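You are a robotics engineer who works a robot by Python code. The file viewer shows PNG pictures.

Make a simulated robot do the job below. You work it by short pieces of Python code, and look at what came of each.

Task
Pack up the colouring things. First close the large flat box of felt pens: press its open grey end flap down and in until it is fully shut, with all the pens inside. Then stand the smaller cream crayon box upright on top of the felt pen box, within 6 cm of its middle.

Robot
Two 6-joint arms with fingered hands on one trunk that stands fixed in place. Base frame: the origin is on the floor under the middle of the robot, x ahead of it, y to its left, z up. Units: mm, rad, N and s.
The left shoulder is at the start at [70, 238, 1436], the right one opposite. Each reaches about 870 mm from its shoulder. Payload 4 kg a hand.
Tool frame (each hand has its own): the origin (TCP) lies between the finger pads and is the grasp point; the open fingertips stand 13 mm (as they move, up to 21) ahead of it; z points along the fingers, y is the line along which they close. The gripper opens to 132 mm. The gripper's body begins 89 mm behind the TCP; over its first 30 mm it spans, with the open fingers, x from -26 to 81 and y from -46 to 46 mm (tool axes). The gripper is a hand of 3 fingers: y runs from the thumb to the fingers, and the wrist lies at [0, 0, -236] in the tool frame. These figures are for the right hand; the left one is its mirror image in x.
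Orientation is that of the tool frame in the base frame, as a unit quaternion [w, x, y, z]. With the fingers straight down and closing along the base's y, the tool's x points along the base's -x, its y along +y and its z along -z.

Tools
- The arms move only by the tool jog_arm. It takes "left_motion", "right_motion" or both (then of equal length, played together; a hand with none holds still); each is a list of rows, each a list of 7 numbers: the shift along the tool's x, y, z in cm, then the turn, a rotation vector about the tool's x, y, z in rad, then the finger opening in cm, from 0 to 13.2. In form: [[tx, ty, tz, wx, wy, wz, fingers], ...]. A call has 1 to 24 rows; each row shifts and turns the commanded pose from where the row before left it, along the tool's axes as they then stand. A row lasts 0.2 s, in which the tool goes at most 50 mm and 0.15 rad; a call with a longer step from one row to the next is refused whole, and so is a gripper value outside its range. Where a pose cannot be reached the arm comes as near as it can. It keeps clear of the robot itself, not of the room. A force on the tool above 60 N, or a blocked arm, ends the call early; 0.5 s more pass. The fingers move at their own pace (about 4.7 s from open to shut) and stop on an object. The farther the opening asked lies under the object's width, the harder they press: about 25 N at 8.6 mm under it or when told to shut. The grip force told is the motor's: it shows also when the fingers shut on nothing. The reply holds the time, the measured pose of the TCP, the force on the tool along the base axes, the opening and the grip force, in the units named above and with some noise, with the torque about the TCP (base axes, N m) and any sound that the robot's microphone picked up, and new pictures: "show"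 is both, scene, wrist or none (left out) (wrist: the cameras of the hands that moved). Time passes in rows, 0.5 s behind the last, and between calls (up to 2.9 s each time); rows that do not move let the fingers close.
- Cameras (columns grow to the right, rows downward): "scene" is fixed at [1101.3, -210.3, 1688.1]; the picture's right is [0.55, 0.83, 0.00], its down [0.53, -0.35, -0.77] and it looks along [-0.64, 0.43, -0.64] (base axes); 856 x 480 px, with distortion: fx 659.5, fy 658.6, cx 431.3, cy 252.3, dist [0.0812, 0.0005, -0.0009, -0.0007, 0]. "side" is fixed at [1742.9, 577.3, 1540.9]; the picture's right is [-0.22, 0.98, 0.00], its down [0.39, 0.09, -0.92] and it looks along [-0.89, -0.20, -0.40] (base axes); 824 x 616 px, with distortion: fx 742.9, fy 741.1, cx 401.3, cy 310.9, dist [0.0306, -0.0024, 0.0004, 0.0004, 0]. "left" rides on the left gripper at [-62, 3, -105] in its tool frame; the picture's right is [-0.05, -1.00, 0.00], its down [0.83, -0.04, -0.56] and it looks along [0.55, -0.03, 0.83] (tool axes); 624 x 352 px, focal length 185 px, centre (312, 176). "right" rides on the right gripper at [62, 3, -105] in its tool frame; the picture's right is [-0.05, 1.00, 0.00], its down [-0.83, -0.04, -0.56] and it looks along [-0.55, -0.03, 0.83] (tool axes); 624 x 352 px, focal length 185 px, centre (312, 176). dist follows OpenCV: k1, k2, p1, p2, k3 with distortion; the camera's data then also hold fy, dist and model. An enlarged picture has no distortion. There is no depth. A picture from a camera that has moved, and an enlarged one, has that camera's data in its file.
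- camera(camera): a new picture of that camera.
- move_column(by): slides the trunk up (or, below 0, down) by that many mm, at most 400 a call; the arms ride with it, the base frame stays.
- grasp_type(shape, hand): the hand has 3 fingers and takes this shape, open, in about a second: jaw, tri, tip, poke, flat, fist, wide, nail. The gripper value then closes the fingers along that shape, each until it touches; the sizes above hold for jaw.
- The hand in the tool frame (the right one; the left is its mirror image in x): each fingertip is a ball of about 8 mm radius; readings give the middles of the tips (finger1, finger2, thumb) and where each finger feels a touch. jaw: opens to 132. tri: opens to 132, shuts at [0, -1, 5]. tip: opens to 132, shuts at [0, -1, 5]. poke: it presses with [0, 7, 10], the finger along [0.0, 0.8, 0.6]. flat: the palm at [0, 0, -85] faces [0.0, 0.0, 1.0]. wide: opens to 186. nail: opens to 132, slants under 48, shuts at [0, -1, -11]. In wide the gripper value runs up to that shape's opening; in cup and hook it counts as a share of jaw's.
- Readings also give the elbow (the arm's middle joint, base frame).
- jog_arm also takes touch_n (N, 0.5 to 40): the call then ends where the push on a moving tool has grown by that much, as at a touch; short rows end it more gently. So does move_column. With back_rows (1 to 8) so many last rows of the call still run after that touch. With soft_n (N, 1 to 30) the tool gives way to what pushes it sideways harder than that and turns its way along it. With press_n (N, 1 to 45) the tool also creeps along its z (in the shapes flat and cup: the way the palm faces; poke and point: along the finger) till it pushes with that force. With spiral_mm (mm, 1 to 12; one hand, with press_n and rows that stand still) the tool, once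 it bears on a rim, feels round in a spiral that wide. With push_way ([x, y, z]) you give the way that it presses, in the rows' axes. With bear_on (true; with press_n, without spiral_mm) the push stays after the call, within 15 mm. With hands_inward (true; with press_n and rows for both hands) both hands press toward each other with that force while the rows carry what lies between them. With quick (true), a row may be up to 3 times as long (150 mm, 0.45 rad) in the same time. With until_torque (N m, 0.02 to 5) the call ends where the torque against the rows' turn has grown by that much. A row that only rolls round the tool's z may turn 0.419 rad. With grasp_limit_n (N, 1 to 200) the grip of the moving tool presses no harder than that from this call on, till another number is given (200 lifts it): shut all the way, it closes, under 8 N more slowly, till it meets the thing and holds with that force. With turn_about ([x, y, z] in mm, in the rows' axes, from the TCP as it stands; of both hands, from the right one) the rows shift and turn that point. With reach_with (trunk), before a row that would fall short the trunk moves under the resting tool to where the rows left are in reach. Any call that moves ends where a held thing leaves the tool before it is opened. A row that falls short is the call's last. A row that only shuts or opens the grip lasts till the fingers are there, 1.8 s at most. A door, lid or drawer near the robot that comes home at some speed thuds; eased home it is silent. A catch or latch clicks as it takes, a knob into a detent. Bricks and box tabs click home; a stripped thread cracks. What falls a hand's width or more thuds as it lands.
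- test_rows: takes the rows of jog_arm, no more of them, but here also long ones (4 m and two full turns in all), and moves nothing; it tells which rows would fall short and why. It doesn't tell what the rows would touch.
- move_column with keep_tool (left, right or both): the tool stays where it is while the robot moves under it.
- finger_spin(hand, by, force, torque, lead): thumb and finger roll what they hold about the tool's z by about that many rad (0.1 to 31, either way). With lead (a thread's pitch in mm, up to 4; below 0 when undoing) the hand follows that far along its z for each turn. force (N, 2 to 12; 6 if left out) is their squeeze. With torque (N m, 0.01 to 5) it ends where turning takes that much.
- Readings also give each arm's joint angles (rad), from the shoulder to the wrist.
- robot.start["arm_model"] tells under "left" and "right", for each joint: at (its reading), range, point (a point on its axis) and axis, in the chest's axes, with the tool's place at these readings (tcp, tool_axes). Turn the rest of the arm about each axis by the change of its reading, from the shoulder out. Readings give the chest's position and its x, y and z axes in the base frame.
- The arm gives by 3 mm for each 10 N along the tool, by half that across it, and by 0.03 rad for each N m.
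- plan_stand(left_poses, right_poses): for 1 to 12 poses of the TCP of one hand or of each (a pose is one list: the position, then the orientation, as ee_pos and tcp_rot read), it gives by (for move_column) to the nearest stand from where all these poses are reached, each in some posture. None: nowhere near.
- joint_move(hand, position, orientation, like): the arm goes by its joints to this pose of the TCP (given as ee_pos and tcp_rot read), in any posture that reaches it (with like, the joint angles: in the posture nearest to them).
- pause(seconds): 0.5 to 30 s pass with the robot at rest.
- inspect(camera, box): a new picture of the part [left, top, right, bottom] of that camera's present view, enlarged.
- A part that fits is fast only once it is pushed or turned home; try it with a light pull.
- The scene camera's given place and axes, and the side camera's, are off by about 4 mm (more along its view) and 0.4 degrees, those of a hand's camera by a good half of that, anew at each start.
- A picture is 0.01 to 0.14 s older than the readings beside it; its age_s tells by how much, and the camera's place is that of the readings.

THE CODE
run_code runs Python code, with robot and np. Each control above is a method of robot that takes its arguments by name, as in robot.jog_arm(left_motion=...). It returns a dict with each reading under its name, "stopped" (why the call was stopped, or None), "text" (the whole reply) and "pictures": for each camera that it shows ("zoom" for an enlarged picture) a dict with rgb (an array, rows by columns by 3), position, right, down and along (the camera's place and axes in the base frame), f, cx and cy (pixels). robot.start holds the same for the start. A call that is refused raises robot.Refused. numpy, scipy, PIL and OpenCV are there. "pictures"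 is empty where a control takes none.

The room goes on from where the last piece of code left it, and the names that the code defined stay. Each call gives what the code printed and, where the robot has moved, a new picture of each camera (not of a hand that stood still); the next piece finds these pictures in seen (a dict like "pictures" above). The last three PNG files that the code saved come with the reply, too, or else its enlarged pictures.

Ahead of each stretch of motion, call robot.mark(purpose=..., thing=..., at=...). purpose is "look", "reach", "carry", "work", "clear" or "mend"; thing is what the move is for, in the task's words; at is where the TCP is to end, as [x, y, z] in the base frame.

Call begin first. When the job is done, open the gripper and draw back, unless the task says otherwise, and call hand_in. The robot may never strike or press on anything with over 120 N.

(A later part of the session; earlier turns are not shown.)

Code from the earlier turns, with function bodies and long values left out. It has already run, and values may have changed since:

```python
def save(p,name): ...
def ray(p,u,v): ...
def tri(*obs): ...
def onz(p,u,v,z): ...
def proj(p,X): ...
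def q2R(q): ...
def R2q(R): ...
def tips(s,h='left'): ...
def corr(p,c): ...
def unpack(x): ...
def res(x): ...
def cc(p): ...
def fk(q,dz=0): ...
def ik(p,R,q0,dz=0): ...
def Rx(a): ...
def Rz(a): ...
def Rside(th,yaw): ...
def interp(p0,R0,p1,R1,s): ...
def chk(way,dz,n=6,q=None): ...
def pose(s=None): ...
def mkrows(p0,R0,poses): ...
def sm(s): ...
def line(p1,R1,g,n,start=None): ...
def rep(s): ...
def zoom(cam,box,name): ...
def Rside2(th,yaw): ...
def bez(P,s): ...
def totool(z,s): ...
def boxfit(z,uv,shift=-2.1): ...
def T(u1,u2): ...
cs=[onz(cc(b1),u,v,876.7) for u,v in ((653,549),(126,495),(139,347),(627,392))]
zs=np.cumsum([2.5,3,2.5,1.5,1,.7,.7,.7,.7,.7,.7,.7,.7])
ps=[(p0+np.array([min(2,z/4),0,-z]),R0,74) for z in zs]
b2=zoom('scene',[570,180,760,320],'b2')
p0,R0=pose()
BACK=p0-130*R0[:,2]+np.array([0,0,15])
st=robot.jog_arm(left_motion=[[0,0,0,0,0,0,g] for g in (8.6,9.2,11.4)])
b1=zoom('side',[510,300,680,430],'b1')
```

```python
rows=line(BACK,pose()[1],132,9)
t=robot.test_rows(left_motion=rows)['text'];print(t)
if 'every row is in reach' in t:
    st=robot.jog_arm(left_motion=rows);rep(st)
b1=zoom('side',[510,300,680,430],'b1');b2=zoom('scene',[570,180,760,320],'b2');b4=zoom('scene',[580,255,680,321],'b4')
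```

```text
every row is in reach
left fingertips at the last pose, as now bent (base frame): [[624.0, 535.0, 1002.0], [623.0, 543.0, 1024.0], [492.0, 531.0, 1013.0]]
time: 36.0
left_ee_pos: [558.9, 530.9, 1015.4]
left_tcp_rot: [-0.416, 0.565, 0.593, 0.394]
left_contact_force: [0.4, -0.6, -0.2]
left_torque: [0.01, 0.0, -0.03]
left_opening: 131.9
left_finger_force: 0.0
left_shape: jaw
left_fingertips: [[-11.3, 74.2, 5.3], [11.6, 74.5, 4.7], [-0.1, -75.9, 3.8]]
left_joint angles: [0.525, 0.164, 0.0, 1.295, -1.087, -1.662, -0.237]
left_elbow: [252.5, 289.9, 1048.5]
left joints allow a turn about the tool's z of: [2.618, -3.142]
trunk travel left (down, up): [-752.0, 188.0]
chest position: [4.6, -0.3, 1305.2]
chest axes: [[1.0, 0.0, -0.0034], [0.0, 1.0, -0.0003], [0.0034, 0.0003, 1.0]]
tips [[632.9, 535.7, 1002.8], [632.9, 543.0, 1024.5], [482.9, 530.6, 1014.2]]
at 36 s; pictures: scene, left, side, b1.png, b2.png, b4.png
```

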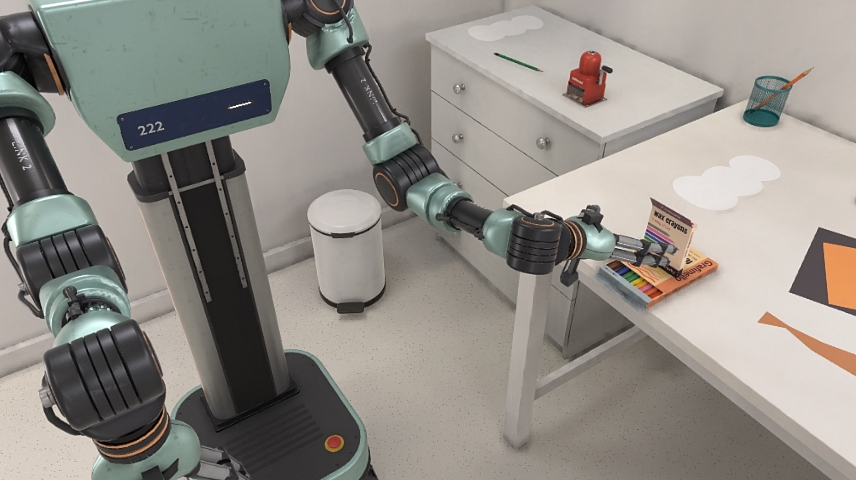

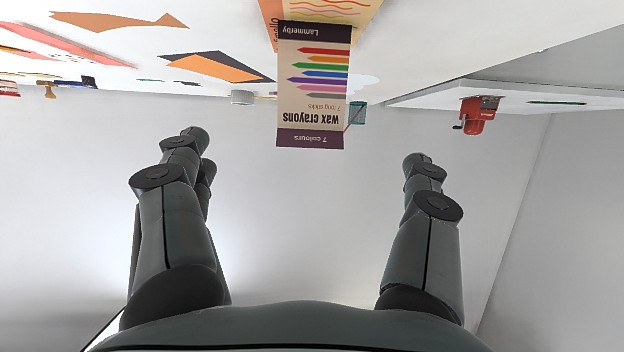

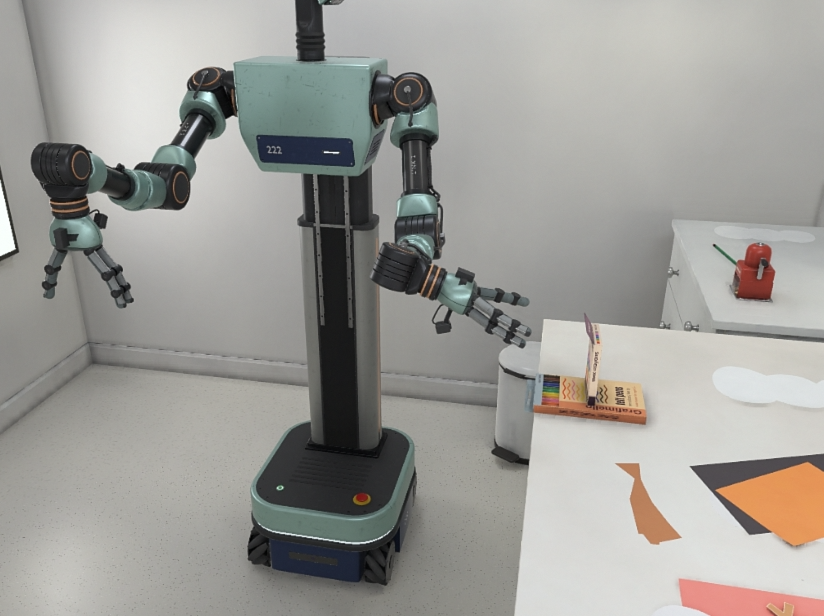

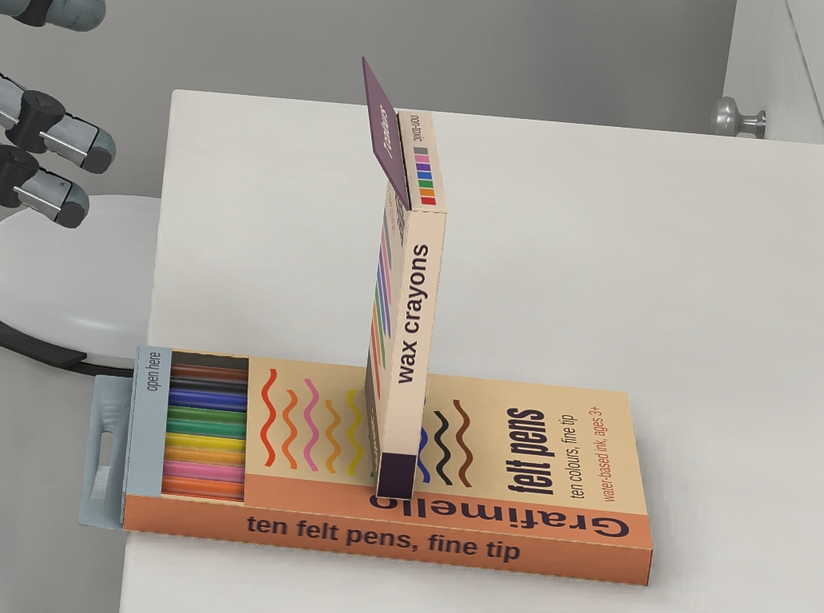

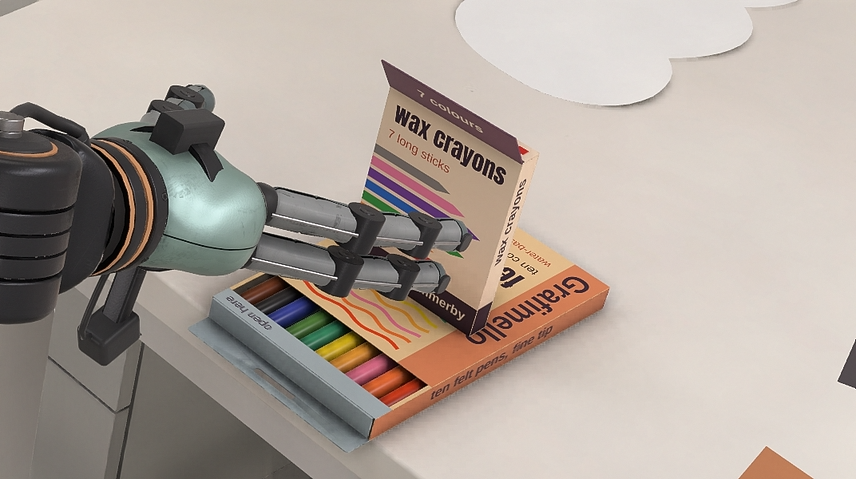

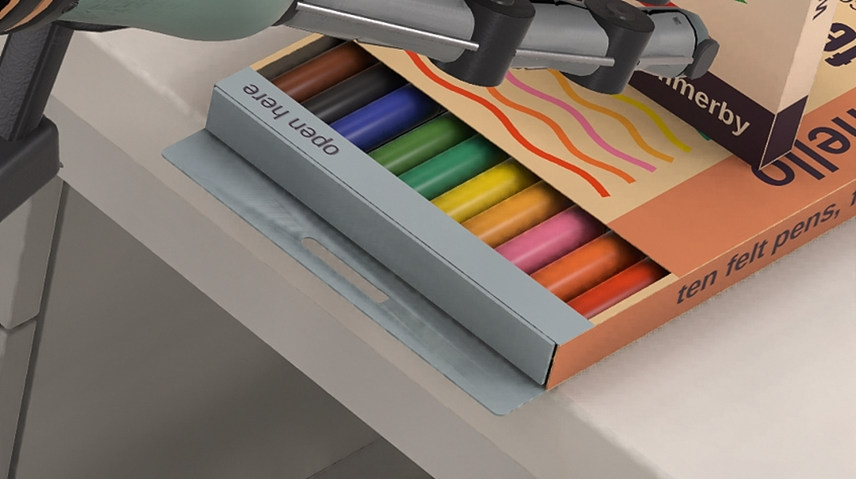

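```python
A_=T((447,211),(538,153))[0];B_=T((399,111),(390,87))[0];C_=T((411,498),(485,324))[0]
mid=(A_+B_)/2;print(mid,'offset',np.linalg.norm(mid[:2]-np.mean(cs,0)[:2]),'bottom',C_,'tilt',np.degrees(np.arctan2(np.linalg.norm((A_-C_)[:2]),(A_-C_)[2])))
```

```text
[550.  659.1 993.9] offset 2.0644954709882817 bottom [592.2 666.9 878.4] tilt 0.3472924252162042
at 36 s; pictures: none, as the robot has not moved
```

Request:
hand_in()

```text
Handed in.
```

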